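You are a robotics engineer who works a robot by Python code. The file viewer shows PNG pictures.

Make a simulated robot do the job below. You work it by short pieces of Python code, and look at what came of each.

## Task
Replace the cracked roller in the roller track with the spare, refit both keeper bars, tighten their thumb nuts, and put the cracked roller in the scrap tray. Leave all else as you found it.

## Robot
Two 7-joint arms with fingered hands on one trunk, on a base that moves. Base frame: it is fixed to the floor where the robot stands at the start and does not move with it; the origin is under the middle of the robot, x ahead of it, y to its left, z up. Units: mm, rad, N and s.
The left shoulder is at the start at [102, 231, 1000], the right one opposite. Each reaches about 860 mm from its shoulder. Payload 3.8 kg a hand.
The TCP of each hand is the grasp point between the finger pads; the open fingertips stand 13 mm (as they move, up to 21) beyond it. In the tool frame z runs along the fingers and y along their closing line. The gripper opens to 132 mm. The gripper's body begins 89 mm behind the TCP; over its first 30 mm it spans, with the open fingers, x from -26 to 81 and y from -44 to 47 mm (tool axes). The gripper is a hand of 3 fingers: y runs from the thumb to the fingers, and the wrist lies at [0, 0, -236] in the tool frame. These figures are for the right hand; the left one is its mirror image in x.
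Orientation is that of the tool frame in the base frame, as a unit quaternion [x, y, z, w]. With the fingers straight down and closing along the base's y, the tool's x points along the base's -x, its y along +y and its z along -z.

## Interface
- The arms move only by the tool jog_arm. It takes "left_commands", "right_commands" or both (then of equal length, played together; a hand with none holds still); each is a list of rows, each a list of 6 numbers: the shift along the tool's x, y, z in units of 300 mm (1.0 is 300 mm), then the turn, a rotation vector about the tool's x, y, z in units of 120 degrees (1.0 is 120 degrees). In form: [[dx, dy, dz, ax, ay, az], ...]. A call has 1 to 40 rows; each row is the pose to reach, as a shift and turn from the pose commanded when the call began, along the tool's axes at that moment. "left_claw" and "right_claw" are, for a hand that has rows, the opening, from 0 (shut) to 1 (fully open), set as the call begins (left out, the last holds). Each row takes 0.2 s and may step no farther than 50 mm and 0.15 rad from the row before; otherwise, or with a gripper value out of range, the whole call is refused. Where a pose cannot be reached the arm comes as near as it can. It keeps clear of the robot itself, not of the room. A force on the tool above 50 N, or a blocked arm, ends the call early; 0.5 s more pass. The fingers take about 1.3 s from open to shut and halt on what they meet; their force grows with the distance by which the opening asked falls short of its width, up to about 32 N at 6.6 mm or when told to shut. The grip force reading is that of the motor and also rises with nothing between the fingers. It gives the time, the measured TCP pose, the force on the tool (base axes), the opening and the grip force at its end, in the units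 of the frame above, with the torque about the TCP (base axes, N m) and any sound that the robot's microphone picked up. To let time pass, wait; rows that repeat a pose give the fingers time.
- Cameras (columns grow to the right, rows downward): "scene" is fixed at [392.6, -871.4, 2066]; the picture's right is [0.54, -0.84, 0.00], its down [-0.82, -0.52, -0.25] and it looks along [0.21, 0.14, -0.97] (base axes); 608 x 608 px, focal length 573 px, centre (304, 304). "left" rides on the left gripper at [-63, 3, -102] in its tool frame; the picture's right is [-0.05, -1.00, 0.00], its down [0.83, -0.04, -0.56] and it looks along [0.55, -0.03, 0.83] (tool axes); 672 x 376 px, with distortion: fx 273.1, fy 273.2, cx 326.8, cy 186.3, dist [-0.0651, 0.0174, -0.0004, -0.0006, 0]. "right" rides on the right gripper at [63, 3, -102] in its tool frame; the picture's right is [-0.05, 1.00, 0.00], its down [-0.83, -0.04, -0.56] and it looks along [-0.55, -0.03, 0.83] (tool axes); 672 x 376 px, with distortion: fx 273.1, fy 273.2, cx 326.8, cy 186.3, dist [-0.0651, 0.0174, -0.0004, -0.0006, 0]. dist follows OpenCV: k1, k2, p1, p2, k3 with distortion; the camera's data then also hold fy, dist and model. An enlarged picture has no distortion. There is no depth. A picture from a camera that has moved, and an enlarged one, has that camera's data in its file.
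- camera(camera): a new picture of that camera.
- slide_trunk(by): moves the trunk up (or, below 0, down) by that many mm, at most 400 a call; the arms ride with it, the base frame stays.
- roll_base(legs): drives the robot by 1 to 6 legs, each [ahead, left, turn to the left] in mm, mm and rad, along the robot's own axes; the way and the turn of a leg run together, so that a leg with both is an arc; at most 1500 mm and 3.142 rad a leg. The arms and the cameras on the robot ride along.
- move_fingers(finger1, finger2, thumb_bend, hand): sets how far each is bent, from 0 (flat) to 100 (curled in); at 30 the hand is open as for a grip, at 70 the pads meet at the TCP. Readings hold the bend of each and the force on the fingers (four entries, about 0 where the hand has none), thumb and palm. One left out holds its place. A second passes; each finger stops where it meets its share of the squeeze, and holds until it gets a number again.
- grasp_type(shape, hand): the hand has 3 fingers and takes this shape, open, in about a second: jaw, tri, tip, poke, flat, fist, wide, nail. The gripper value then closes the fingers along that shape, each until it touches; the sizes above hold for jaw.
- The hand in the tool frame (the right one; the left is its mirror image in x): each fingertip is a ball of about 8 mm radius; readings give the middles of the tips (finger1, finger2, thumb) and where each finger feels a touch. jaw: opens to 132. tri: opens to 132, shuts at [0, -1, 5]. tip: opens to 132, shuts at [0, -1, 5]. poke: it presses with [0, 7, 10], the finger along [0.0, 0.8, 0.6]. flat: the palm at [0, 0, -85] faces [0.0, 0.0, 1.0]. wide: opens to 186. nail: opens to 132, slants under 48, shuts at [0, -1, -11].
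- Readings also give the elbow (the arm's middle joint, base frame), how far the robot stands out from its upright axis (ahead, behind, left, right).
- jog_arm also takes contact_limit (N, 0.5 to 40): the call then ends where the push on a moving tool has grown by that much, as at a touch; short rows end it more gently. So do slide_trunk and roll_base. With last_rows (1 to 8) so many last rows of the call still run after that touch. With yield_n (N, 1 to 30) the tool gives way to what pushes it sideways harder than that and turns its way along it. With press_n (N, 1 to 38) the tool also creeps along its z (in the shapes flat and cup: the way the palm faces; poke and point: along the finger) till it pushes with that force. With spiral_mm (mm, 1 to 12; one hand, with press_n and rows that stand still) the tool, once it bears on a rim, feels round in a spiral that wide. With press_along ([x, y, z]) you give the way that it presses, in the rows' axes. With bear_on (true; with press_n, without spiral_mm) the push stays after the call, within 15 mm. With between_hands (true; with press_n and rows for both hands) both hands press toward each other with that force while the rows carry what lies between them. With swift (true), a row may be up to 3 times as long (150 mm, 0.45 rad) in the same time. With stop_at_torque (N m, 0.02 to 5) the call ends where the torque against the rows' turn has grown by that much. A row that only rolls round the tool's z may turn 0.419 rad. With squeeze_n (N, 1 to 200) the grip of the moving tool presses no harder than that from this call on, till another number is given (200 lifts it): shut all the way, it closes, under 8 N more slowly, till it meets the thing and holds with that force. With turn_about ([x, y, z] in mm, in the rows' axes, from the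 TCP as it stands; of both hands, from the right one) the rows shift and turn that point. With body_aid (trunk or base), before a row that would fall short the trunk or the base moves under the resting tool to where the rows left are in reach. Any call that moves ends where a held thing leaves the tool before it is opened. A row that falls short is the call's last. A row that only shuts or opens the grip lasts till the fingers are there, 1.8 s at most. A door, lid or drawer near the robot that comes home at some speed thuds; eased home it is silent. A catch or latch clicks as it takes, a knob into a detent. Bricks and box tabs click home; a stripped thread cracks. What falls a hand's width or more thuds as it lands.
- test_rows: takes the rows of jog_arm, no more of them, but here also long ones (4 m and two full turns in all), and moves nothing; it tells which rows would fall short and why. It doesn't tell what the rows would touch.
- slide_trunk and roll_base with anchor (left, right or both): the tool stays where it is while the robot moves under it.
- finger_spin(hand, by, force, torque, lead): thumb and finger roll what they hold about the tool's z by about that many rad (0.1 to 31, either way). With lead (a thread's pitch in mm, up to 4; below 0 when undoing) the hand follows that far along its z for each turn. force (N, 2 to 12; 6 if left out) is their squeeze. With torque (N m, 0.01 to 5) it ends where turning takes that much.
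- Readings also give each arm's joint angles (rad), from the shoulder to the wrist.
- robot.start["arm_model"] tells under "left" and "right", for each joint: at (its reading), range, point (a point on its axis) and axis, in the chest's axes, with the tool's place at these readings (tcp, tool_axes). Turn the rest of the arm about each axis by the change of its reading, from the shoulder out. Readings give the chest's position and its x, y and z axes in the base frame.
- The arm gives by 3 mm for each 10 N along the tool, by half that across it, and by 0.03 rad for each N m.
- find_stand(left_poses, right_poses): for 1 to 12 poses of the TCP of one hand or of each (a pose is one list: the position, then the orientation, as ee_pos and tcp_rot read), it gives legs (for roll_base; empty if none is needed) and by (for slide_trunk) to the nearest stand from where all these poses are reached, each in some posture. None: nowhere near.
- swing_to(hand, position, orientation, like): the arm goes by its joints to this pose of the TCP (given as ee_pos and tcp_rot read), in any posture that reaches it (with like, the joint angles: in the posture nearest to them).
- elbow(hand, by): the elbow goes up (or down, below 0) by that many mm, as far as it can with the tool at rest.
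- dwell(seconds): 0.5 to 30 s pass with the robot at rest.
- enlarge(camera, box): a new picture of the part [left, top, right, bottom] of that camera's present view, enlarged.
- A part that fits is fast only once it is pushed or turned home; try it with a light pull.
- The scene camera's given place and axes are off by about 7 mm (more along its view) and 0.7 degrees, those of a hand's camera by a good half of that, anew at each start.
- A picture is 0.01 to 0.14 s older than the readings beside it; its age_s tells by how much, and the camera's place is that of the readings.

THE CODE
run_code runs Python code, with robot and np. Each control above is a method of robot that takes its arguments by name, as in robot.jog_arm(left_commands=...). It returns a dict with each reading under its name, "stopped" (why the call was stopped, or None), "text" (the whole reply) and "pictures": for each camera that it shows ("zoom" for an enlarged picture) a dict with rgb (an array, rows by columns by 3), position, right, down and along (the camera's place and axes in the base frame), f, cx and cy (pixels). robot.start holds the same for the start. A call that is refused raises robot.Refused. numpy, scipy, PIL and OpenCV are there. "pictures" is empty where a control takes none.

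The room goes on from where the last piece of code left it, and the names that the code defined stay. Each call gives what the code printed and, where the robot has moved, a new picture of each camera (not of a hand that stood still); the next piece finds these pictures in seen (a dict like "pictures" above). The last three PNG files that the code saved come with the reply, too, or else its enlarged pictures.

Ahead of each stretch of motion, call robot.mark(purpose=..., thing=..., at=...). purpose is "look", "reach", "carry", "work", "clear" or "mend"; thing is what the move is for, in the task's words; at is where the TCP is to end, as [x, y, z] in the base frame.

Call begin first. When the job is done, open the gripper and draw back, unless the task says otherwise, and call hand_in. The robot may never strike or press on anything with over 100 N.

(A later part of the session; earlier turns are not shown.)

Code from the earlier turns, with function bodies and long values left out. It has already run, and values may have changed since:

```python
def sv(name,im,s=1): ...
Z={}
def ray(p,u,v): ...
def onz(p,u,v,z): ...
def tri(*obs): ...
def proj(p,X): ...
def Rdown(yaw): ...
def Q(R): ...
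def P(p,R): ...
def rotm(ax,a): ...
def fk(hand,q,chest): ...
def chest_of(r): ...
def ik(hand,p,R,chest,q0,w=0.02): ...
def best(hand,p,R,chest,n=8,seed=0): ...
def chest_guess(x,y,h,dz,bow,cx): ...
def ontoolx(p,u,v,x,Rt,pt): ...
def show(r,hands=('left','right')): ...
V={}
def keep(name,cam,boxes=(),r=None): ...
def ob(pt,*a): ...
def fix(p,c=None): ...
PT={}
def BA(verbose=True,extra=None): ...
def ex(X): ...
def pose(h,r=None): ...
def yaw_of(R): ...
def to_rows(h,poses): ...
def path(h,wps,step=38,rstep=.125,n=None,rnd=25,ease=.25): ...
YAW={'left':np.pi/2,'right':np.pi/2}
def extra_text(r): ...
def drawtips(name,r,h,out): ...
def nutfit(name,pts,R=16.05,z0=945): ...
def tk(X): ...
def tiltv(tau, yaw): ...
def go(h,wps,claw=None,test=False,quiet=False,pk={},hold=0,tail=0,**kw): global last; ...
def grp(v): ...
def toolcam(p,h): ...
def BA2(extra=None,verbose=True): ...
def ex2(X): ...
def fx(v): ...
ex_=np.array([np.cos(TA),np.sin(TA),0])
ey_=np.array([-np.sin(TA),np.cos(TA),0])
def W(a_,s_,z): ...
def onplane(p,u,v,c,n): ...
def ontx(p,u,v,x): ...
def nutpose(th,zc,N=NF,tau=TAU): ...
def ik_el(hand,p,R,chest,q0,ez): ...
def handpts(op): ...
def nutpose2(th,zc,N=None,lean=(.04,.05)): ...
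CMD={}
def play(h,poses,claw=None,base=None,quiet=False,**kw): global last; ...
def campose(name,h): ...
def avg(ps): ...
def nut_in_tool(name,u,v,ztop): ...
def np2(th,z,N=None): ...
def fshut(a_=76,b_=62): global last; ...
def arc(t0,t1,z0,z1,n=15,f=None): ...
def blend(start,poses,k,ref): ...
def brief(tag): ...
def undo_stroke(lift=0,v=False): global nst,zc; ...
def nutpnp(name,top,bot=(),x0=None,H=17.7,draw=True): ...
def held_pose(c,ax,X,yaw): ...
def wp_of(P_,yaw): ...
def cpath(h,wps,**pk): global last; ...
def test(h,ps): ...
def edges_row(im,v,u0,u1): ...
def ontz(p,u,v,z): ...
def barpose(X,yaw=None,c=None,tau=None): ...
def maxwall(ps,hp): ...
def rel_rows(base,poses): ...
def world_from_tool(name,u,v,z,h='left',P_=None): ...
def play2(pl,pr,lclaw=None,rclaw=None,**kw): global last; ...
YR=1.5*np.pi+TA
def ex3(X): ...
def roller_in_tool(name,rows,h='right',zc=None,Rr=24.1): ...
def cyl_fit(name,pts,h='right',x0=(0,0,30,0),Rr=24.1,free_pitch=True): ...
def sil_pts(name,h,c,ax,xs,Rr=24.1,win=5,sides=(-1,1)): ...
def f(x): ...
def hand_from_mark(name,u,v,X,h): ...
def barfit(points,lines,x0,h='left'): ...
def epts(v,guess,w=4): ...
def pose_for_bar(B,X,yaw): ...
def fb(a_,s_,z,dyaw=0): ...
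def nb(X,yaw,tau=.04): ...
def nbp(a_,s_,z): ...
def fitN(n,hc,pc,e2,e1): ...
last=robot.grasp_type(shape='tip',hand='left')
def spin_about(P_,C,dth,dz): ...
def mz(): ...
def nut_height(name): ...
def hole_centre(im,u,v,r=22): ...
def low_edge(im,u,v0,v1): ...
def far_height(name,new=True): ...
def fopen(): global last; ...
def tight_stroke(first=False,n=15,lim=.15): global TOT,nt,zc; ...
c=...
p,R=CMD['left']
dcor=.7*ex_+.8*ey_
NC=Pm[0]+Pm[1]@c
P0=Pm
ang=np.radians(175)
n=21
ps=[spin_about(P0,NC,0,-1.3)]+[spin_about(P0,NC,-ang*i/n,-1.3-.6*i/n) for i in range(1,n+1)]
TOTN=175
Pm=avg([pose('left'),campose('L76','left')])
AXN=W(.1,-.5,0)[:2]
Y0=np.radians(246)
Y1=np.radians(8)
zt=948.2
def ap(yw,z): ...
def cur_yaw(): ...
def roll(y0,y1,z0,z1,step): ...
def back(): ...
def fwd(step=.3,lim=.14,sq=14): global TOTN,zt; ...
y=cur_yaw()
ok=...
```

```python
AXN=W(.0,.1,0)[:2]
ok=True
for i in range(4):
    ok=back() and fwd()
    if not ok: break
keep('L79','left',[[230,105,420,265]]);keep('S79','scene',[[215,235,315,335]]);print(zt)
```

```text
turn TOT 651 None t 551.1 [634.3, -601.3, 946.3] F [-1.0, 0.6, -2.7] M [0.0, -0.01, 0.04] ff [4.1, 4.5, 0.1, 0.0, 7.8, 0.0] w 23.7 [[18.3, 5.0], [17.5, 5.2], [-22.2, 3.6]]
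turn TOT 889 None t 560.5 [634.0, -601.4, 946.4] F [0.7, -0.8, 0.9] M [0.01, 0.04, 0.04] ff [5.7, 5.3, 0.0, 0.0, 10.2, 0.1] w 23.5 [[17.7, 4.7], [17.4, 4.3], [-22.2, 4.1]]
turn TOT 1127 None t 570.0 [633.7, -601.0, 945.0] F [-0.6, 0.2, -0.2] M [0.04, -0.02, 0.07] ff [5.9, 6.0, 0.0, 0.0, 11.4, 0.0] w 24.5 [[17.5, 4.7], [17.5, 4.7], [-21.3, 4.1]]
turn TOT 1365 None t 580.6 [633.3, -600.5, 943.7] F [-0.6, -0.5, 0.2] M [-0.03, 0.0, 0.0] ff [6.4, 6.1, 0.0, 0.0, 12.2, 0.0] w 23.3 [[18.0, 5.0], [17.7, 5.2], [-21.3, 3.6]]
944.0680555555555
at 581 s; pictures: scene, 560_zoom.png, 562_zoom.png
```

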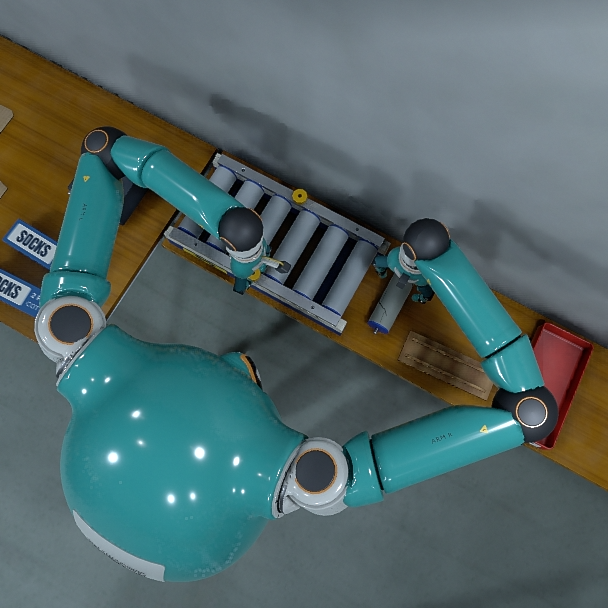

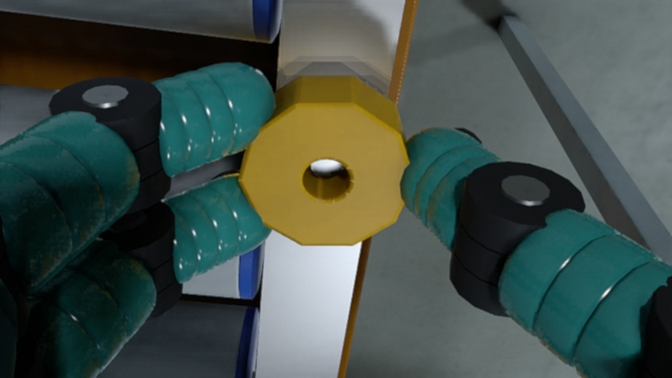

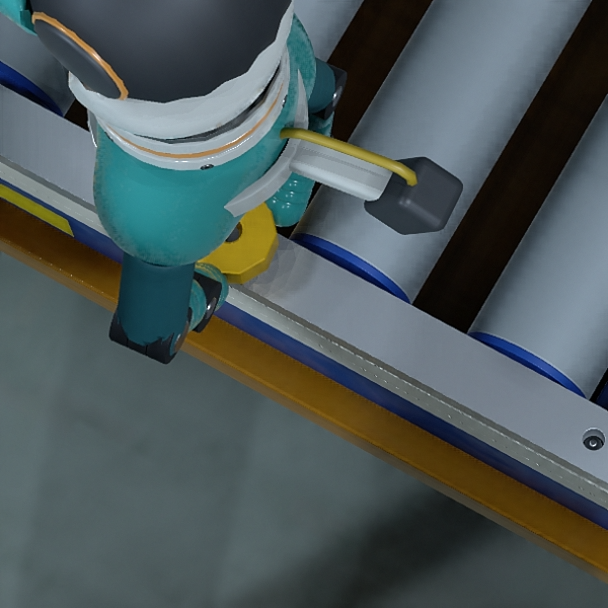

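```python
zt=943.9
ok=back() and fwd(step=.125,lim=.33,sq=26)
extra_text(last)
keep('L80','left',[[230,105,420,265]]);
```

```text
turn TOT 1542 stopped in row 30 (left hand): the torque grew by the amount asked; the commanded pose is now the measured one t 594.2 [630.9, -600.7, 945.5] F [-1.1, -0.7, -1.3] M [0.03, -0.02, 0.18] ff [15.2, 14.7, 0.0, 0.1, 24.7, 0.0] w 21.3 [[18.0, 5.7], [15.5, 4.9], [-21.3, 4.1]]
clock: 594.2
left joints allow a turn about the tool's z of: [2.618, -3.316]
stopped in row 30 (left hand): the torque grew by the amount asked; the commanded pose is now the measured one
at 594 s; pictures: scene, left, 567_zoom.png
```

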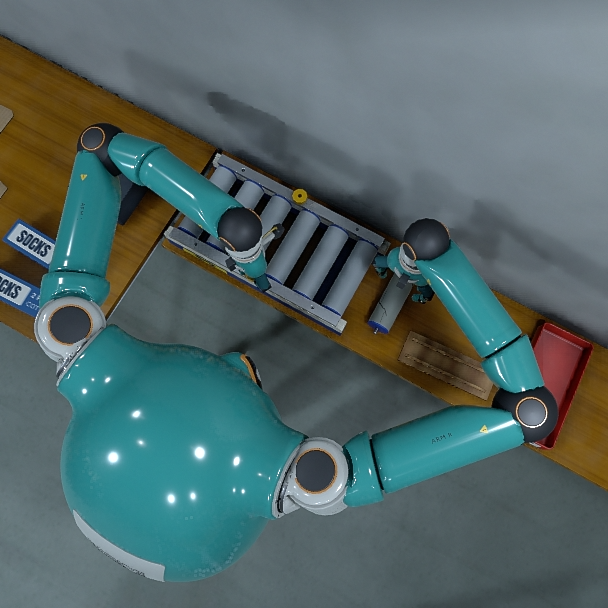

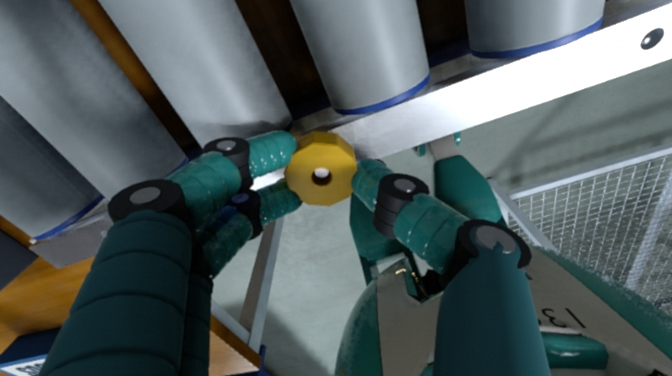

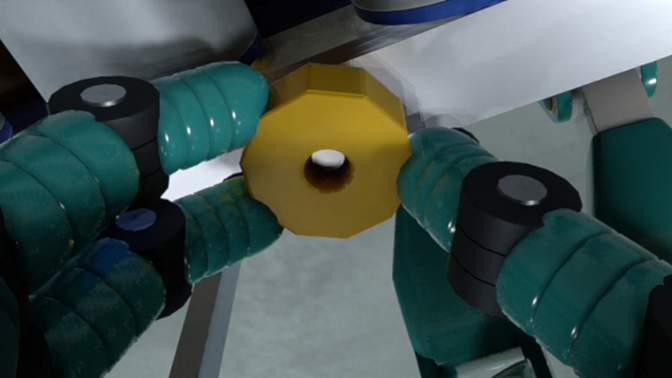

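```python
keep('R81','right',[[270,180,400,253]])
pts=sil_pts('R81','right',[0,0,79],[1,0,0],[60,50,40,30,20,10,0,-10,-20,-40,-55],win=5);x,e=cyl_fit('R81',pts,x0=(0,0,79,0));print(x,e)
Pr=avg([pose('right'),campose('R81','right')]);print(tk(Pr[0]),tk(CMD['right'][0]))
pr_=fix(toolcam(V['R81'],'right'));print('cap top',ontz(pr_,335,232.5,x[2]-24))
# tray rim corners
pb=fix(V['Zb']);p1=fx('R1_1')
for a_,b_ in(((433,118),(318,332)),((569,180),(175,345)),((453,474),(48,101)),((312,408),(215,82))): print(tri((pb,*a_),(p1,*b_)))
print('floor',tri((pb,428,137),(p1,300,292)),tri((pb,541,194),(p1,193,299)))
keep('S81','scene',[[480,310,608,460]]);
```

```text
[ 3.044  0.004 81.854 -0.   ] 0.3072059029044425
[ 121.  -272.8  965.1] [ 122. -272.  965.]
cap top [-86.55    2.418  57.854]
(array([  879.6, -1162.9,   901.5]), [0.2, 0.2])
(array([  892. , -1270. ,   899.7]), [0.9, 0.9])
(array([  657.6, -1289.7,   897. ]), [1.5, 1.5])
(array([  643.1, -1182.6,   902.9]), [1.3, 1.3])
floor (array([  878. , -1178.9,   867.2]), [4.1, 4.1]) (array([  886.7, -1267.8,   863.4]), [0.4, 0.4])
at 594 s; pictures: 570_zoom.png, 572_zoom.png
```

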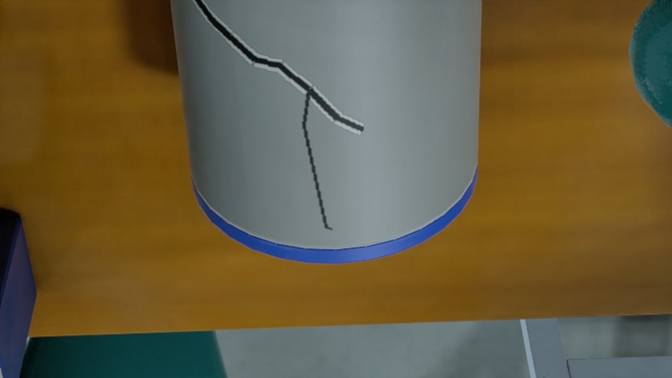

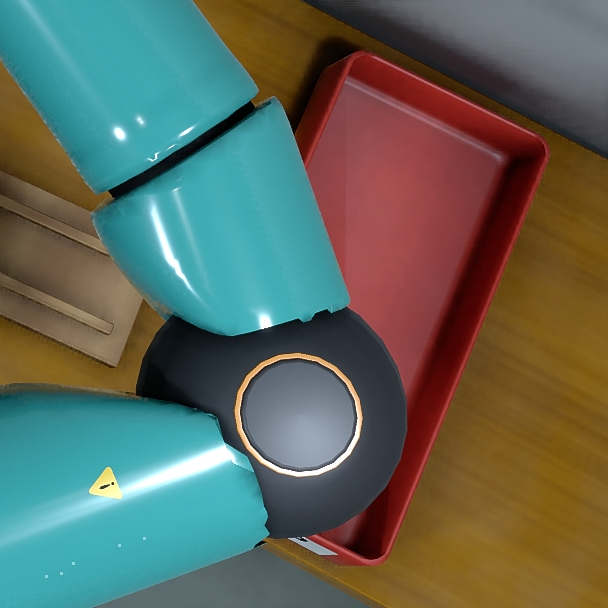

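```python
CMD['left']=avg([pose('left'),campose('L80','left')]);YAW['left']=yaw_of(CMD['left'][1])
p,R=CMD['left'];yl=YAW['left']
up=[(p,R),(p+[0,0,1],R),(p+[0,0,8],R),(p+[0,0,22],R)]
CMD_=CMD['left'];CMD['left']=up[-1];pl=up+cpath('left',[(p+[0,10,75],yl),([590,-470,1075],yl+.3)],rnd=25,step=30);CMD['left']=CMD_
GC=W(119.5,-275.6,893.0)
pr=cpath('right',[(GC+[0,0,30],YR),(GC,YR)],n=len(pl)-2)
robot.mark(purpose='reach',thing='cracked roller',at=list(GC))
play2(pl,pr,lclaw=46/132)
keep('S82','scene',[[215,235,315,335]])
e0n=low_edge(Z['s1']['rgb'],229,232,250);print('near nut above original',(e0n-low_edge(V['S82_0']['rgb'],229,232,250))/np.linalg.norm(proj(fx('Zs1'),PT['nutN']+[0,0,1])-proj(fx('Zs1'),PT['nutN'])))
print(hole_centre(Z['s1']['rgb'],229,230),hole_centre(V['S82_0']['rgb'],229,230))
```

```text
stopped: None clock 597.1
left pos [591.4, -469.5, 1074.4] yaw 85.76 z [ 0.002  0.002 -1.   ] F [0.0, -0.7, -0.6] M [0.0, 0.03, -0.03] w 45.9 gf 0.1
   q [1.901, 1.436, -0.836, 2.33, -0.99, 1.796, -0.244] tips [[-11.4, 31.8, 5.9], [12.2, 31.7, 5.0], [0.4, -31.6, 4.0]] ff [0.1, 0.1, 0.0, 0.1, 0.0, 0.1] elbow [519.4, -189.9, 1228.1]
right pos [769.2, -871.0, 892.6] yaw -86.91 z [ 0.004  0.    -1.   ] F [0.2, 0.0, 0.8] M [0.01, 0.0, -0.02] w 63.6 gf 0.0
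   q [1.705, 1.23, -1.299, 1.944, -1.52, 1.463, -0.476] tips [[11.8, 40.1, 4.6], [-12.6, 39.5, 4.7], [0.2, -41.2, 3.6]] ff [0.0, 0.0, 0.0, 0.0, 0.0, 0.0] elbow [619.6, -1128.8, 1160.1]
near nut above original 0.01654542396502703
(array([228.86 , 229.821]), (24.9, 26.1)) (array([228.894, 229.825]), (24.9, 26.2))
at 597 s; pictures: scene, right, left, 576_zoom.png
```

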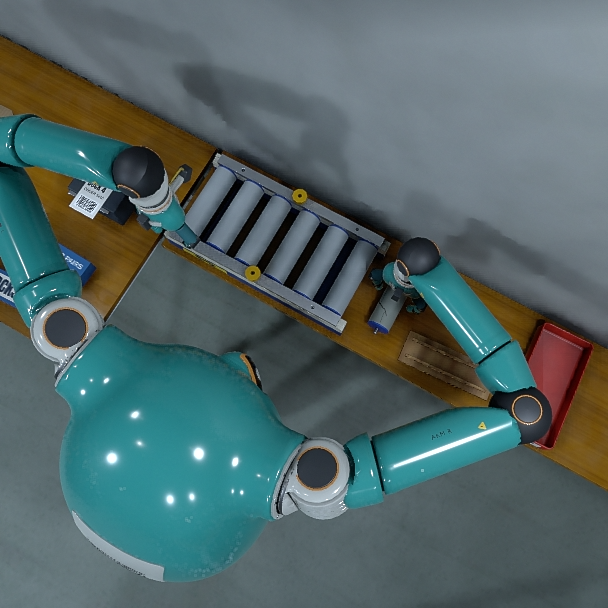

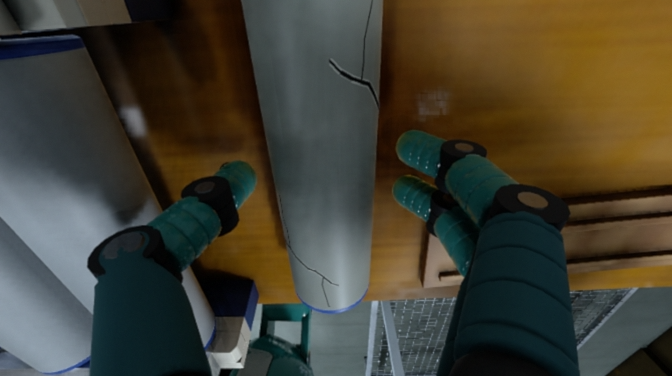

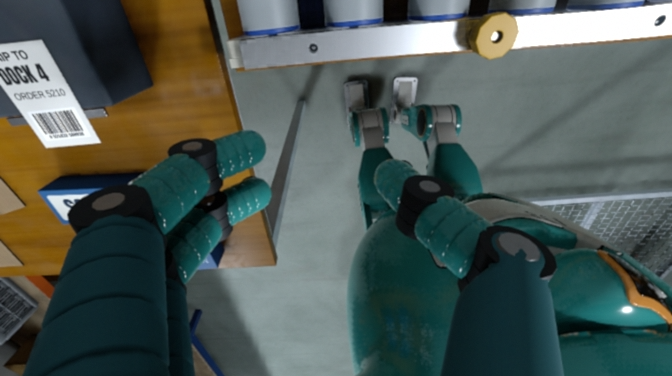

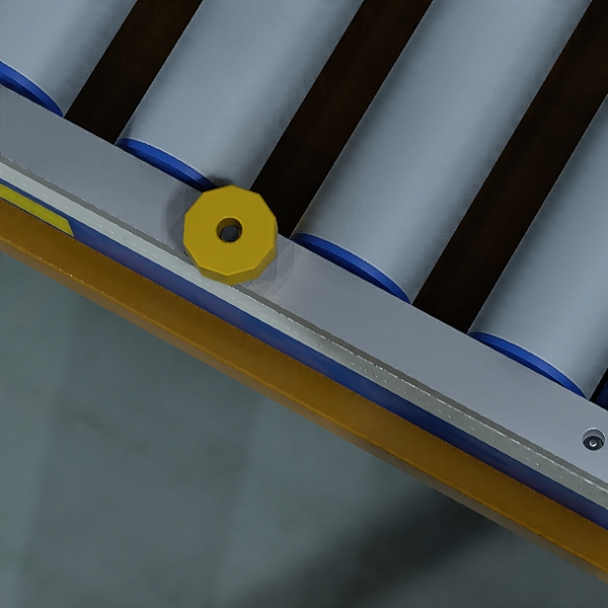

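```python
p,R=CMD['right']
play('right',[(p+R@np.array([0,-.8,0]),R)]*5,claw=0,squeeze_n=25);print(last.get('right_touch'))
TC=np.array([768.5,-1226.3,896.5]);YT=1.5*np.pi+.083
robot.mark(purpose='carry',thing='cracked roller',at=list(TC))
p,R=CMD['right']
ps=cpath('right',[(p+[0,-8,72],YR),(TC+[0,15,72],YT),(TC+[0,0,40],YT),(TC+[0,0,8],YT)],rnd=16)
test('right',ps)
play('right',ps)
keep('R83','right')
p,R=CMD['right']
play('right',[(p-[0,0,z],R) for z in(2,4,6,8,10,12,14)],contact_limit=2.5);extra_text(last);print(last.get('right_touch'))
```

```text
stopped: None clock 599.2
right pos [769.4, -870.0, 892.4] yaw -86.91 z [ 0.004  0.    -1.   ] F [0.5, -0.4, -0.7] M [0.01, 0.03, -0.04] w 42.6 gf 24.8
   q [1.705, 1.229, -1.299, 1.941, -1.522, 1.463, -0.478] tips [[12.0, 27.6, 5.1], [-12.1, 27.6, 4.5], [0.0, -30.2, 2.8]] ff [11.3, 11.4, 0.0, 0.1, 22.6, 0.0] elbow [620.0, -1126.6, 1156.1]
[[11.9, 23.2, 5.2], [-11.6, 23.3, 5.0], [0.5, -23.3, 4.4]]
15 every row is in reach
right fingertips at the last pose, as now bent (base frame): [[783.0, -1254.0, 899.0], [759.0, -1256.0, 899.0], [766.0, -1197.0, 901.0]]
stopped: None clock 602.6
right pos [767.8, -1226.2, 904.9] yaw -85.18 z [ 0.004  0.002 -1.   ] F [-0.6, 0.0, -2.3] M [0.01, 0.0, -0.02] w 42.5 gf 24.6
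   q [1.375, 1.78, -1.223, 1.47, -1.312, 1.36, -1.571] tips [[12.0, 27.6, 5.1], [-12.1, 27.6, 4.5], [0.0, -30.2, 2.8]] ff [11.2, 11.1, 0.0, 0.0, 21.4, 0.0] elbow [470.5, -1221.4, 1194.0]
stopped: stopped in row 7 (right hand): the force on the tool changed by as much as was asked; the commanded pose now lies on the row's line, as far along as the tool got clock 604.4
right pos [769.4, -1226.6, 896.5] yaw -85.3 z [ 0.006  0.    -1.   ] F [0.0, -0.6, -1.1] M [0.0, -0.02, -0.02] w 42.6 gf 25.2
   q [1.361, 1.772, -1.225, 1.468, -1.314, 1.34, -1.569] tips [[12.0, 27.6, 5.1], [-12.1, 27.6, 4.5], [-0.4, -29.2, 2.4]] ff [11.7, 11.7, 0.1, 0.0, 22.7, 0.1] elbow [471.5, -1222.0, 1186.1]
clock: 604.4
right joints allow a turn about the tool's z of: [4.538, -1.396]
stopped in row 7 (right hand): the force on the tool changed by as much as was asked; the commanded pose now lies on the row's line, as far along as the tool got
[[11.3, 22.5, 4.6], [-12.6, 22.7, 5.3], [0.1, -23.9, 5.2]]
at 604 s; pictures: scene, right
```

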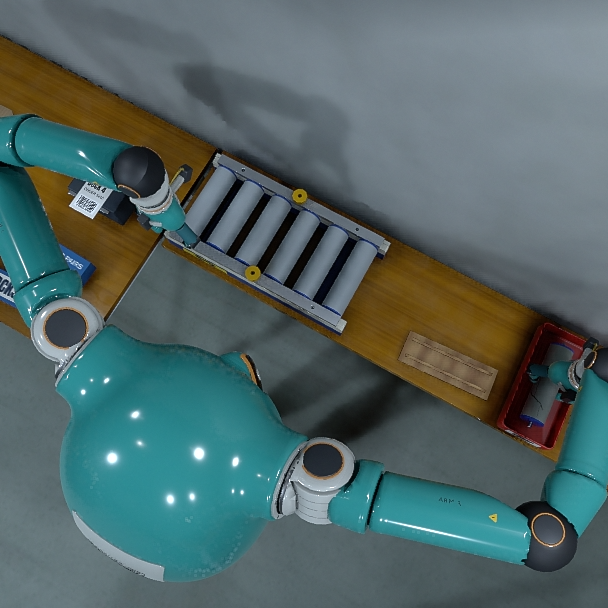

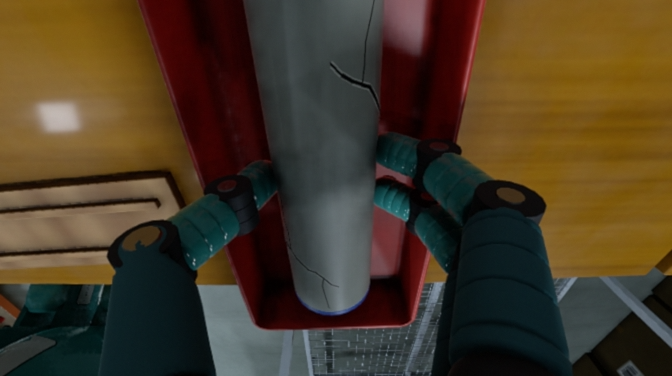

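```python
keep('R84','right');CMD['right']=avg([pose('right'),campose('R84','right')])
robot.mark(purpose='clear',thing='cracked roller',at=[680,-1130,1060])
p,R=CMD['right']
play('right',[(p+[0,0,z],R) for z in(-.6,-.6,1,6,16,32,52)],claw=51/132)
pr=cpath('right',[(p+[-8,8,100],YT),([680,-1130,1060],YT)],rnd=25,step=32)
pl=cpath('left',[([580,-460,1090],YAW['left'])],n=len(pr))
play2(pl,pr,lclaw=1,rclaw=1)
keep('S85','scene',[[150,120,410,380],[480,310,608,460]]);
```

```text
stopped: None clock 606.7
right pos [768.3, -1227.6, 947.6] yaw -85.3 z [ 0.006 -0.002 -1.   ] F [0.3, 0.4, -0.8] M [0.0, 0.03, -0.01] w 50.7 gf 0.1
   q [1.426, 1.801, -1.161, 1.456, -1.312, 1.477, -1.573] tips [[11.6, 33.2, 4.9], [-11.8, 33.1, 5.1], [-0.2, -35.1, 4.3]] ff [0.1, 0.0, 0.0, 0.1, 0.0, 0.1] elbow [466.0, -1221.8, 1202.5]
stopped: None clock 608.8
left pos [581.5, -459.0, 1088.2] yaw 85.64 z [ 0.002  0.002 -1.   ] F [0.5, 0.3, 0.0] M [0.01, 0.0, -0.01] w 131.0 gf 0.1
   q [1.918, 1.482, -0.801, 2.33, -0.932, 1.824, -0.264] tips [[-12.1, 74.6, 4.7], [12.1, 74.8, 5.0], [0.4, -75.3, 3.7]] ff [0.0, 0.0, 0.0, 0.1, 0.0, 0.0] elbow [504.0, -185.1, 1231.5]
right pos [681.2, -1130.8, 1058.9] yaw -85.19 z [-0.004 -0.    -1.   ] F [0.0, 0.1, -0.5] M [0.0, 0.0, 0.0] w 131.5 gf 0.0
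   q [1.56, 2.028, -0.962, 1.906, -1.159, 1.709, -1.239] tips [[11.6, 73.9, 5.0], [-12.9, 73.8, 5.0], [-0.2, -75.0, 4.4]] ff [0.0, 0.0, 0.1, 0.0, 0.0, 0.0] elbow [399.3, -1225.2, 1243.7]
at 609 s; pictures: scene, right, left, 589_zoom.png, 590_zoom.png
```

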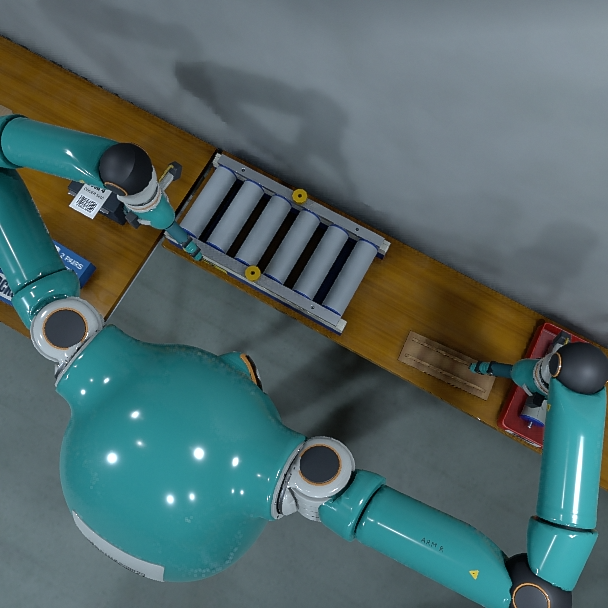

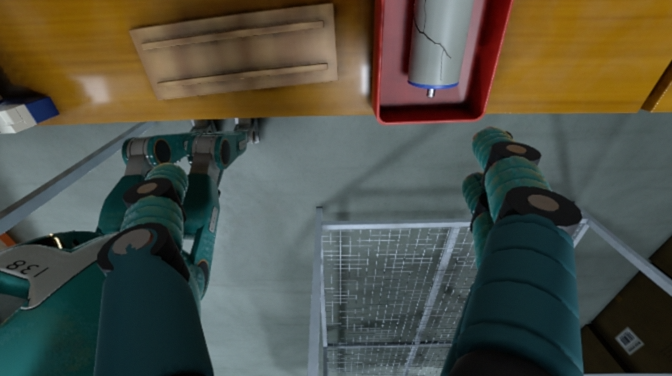

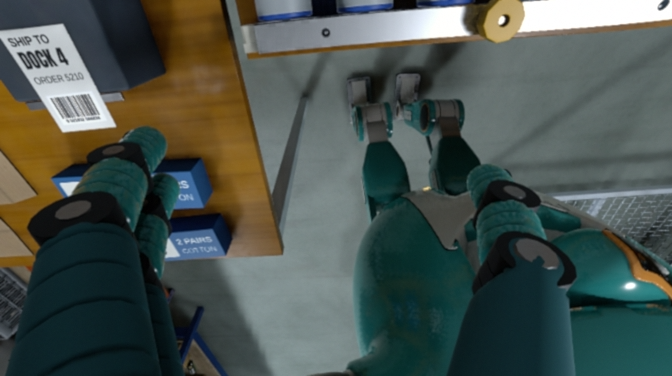

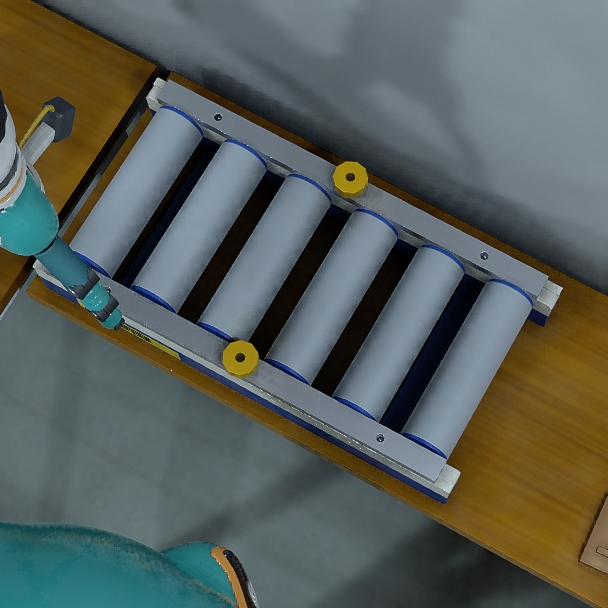

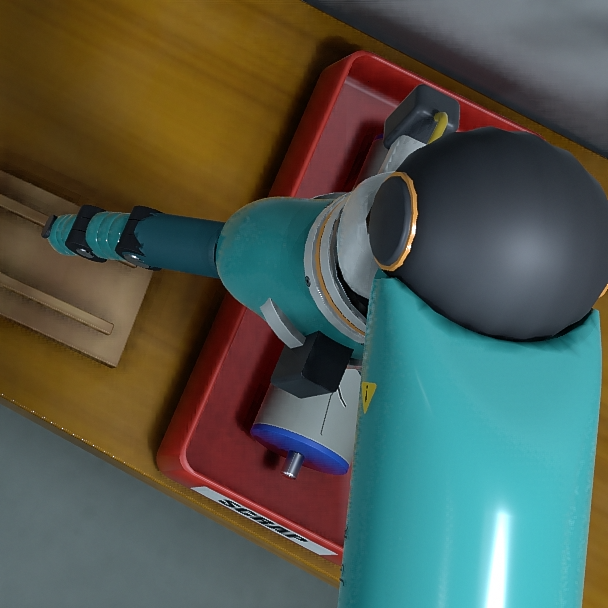

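Request:
hand_in()

```text
Handed in.
```

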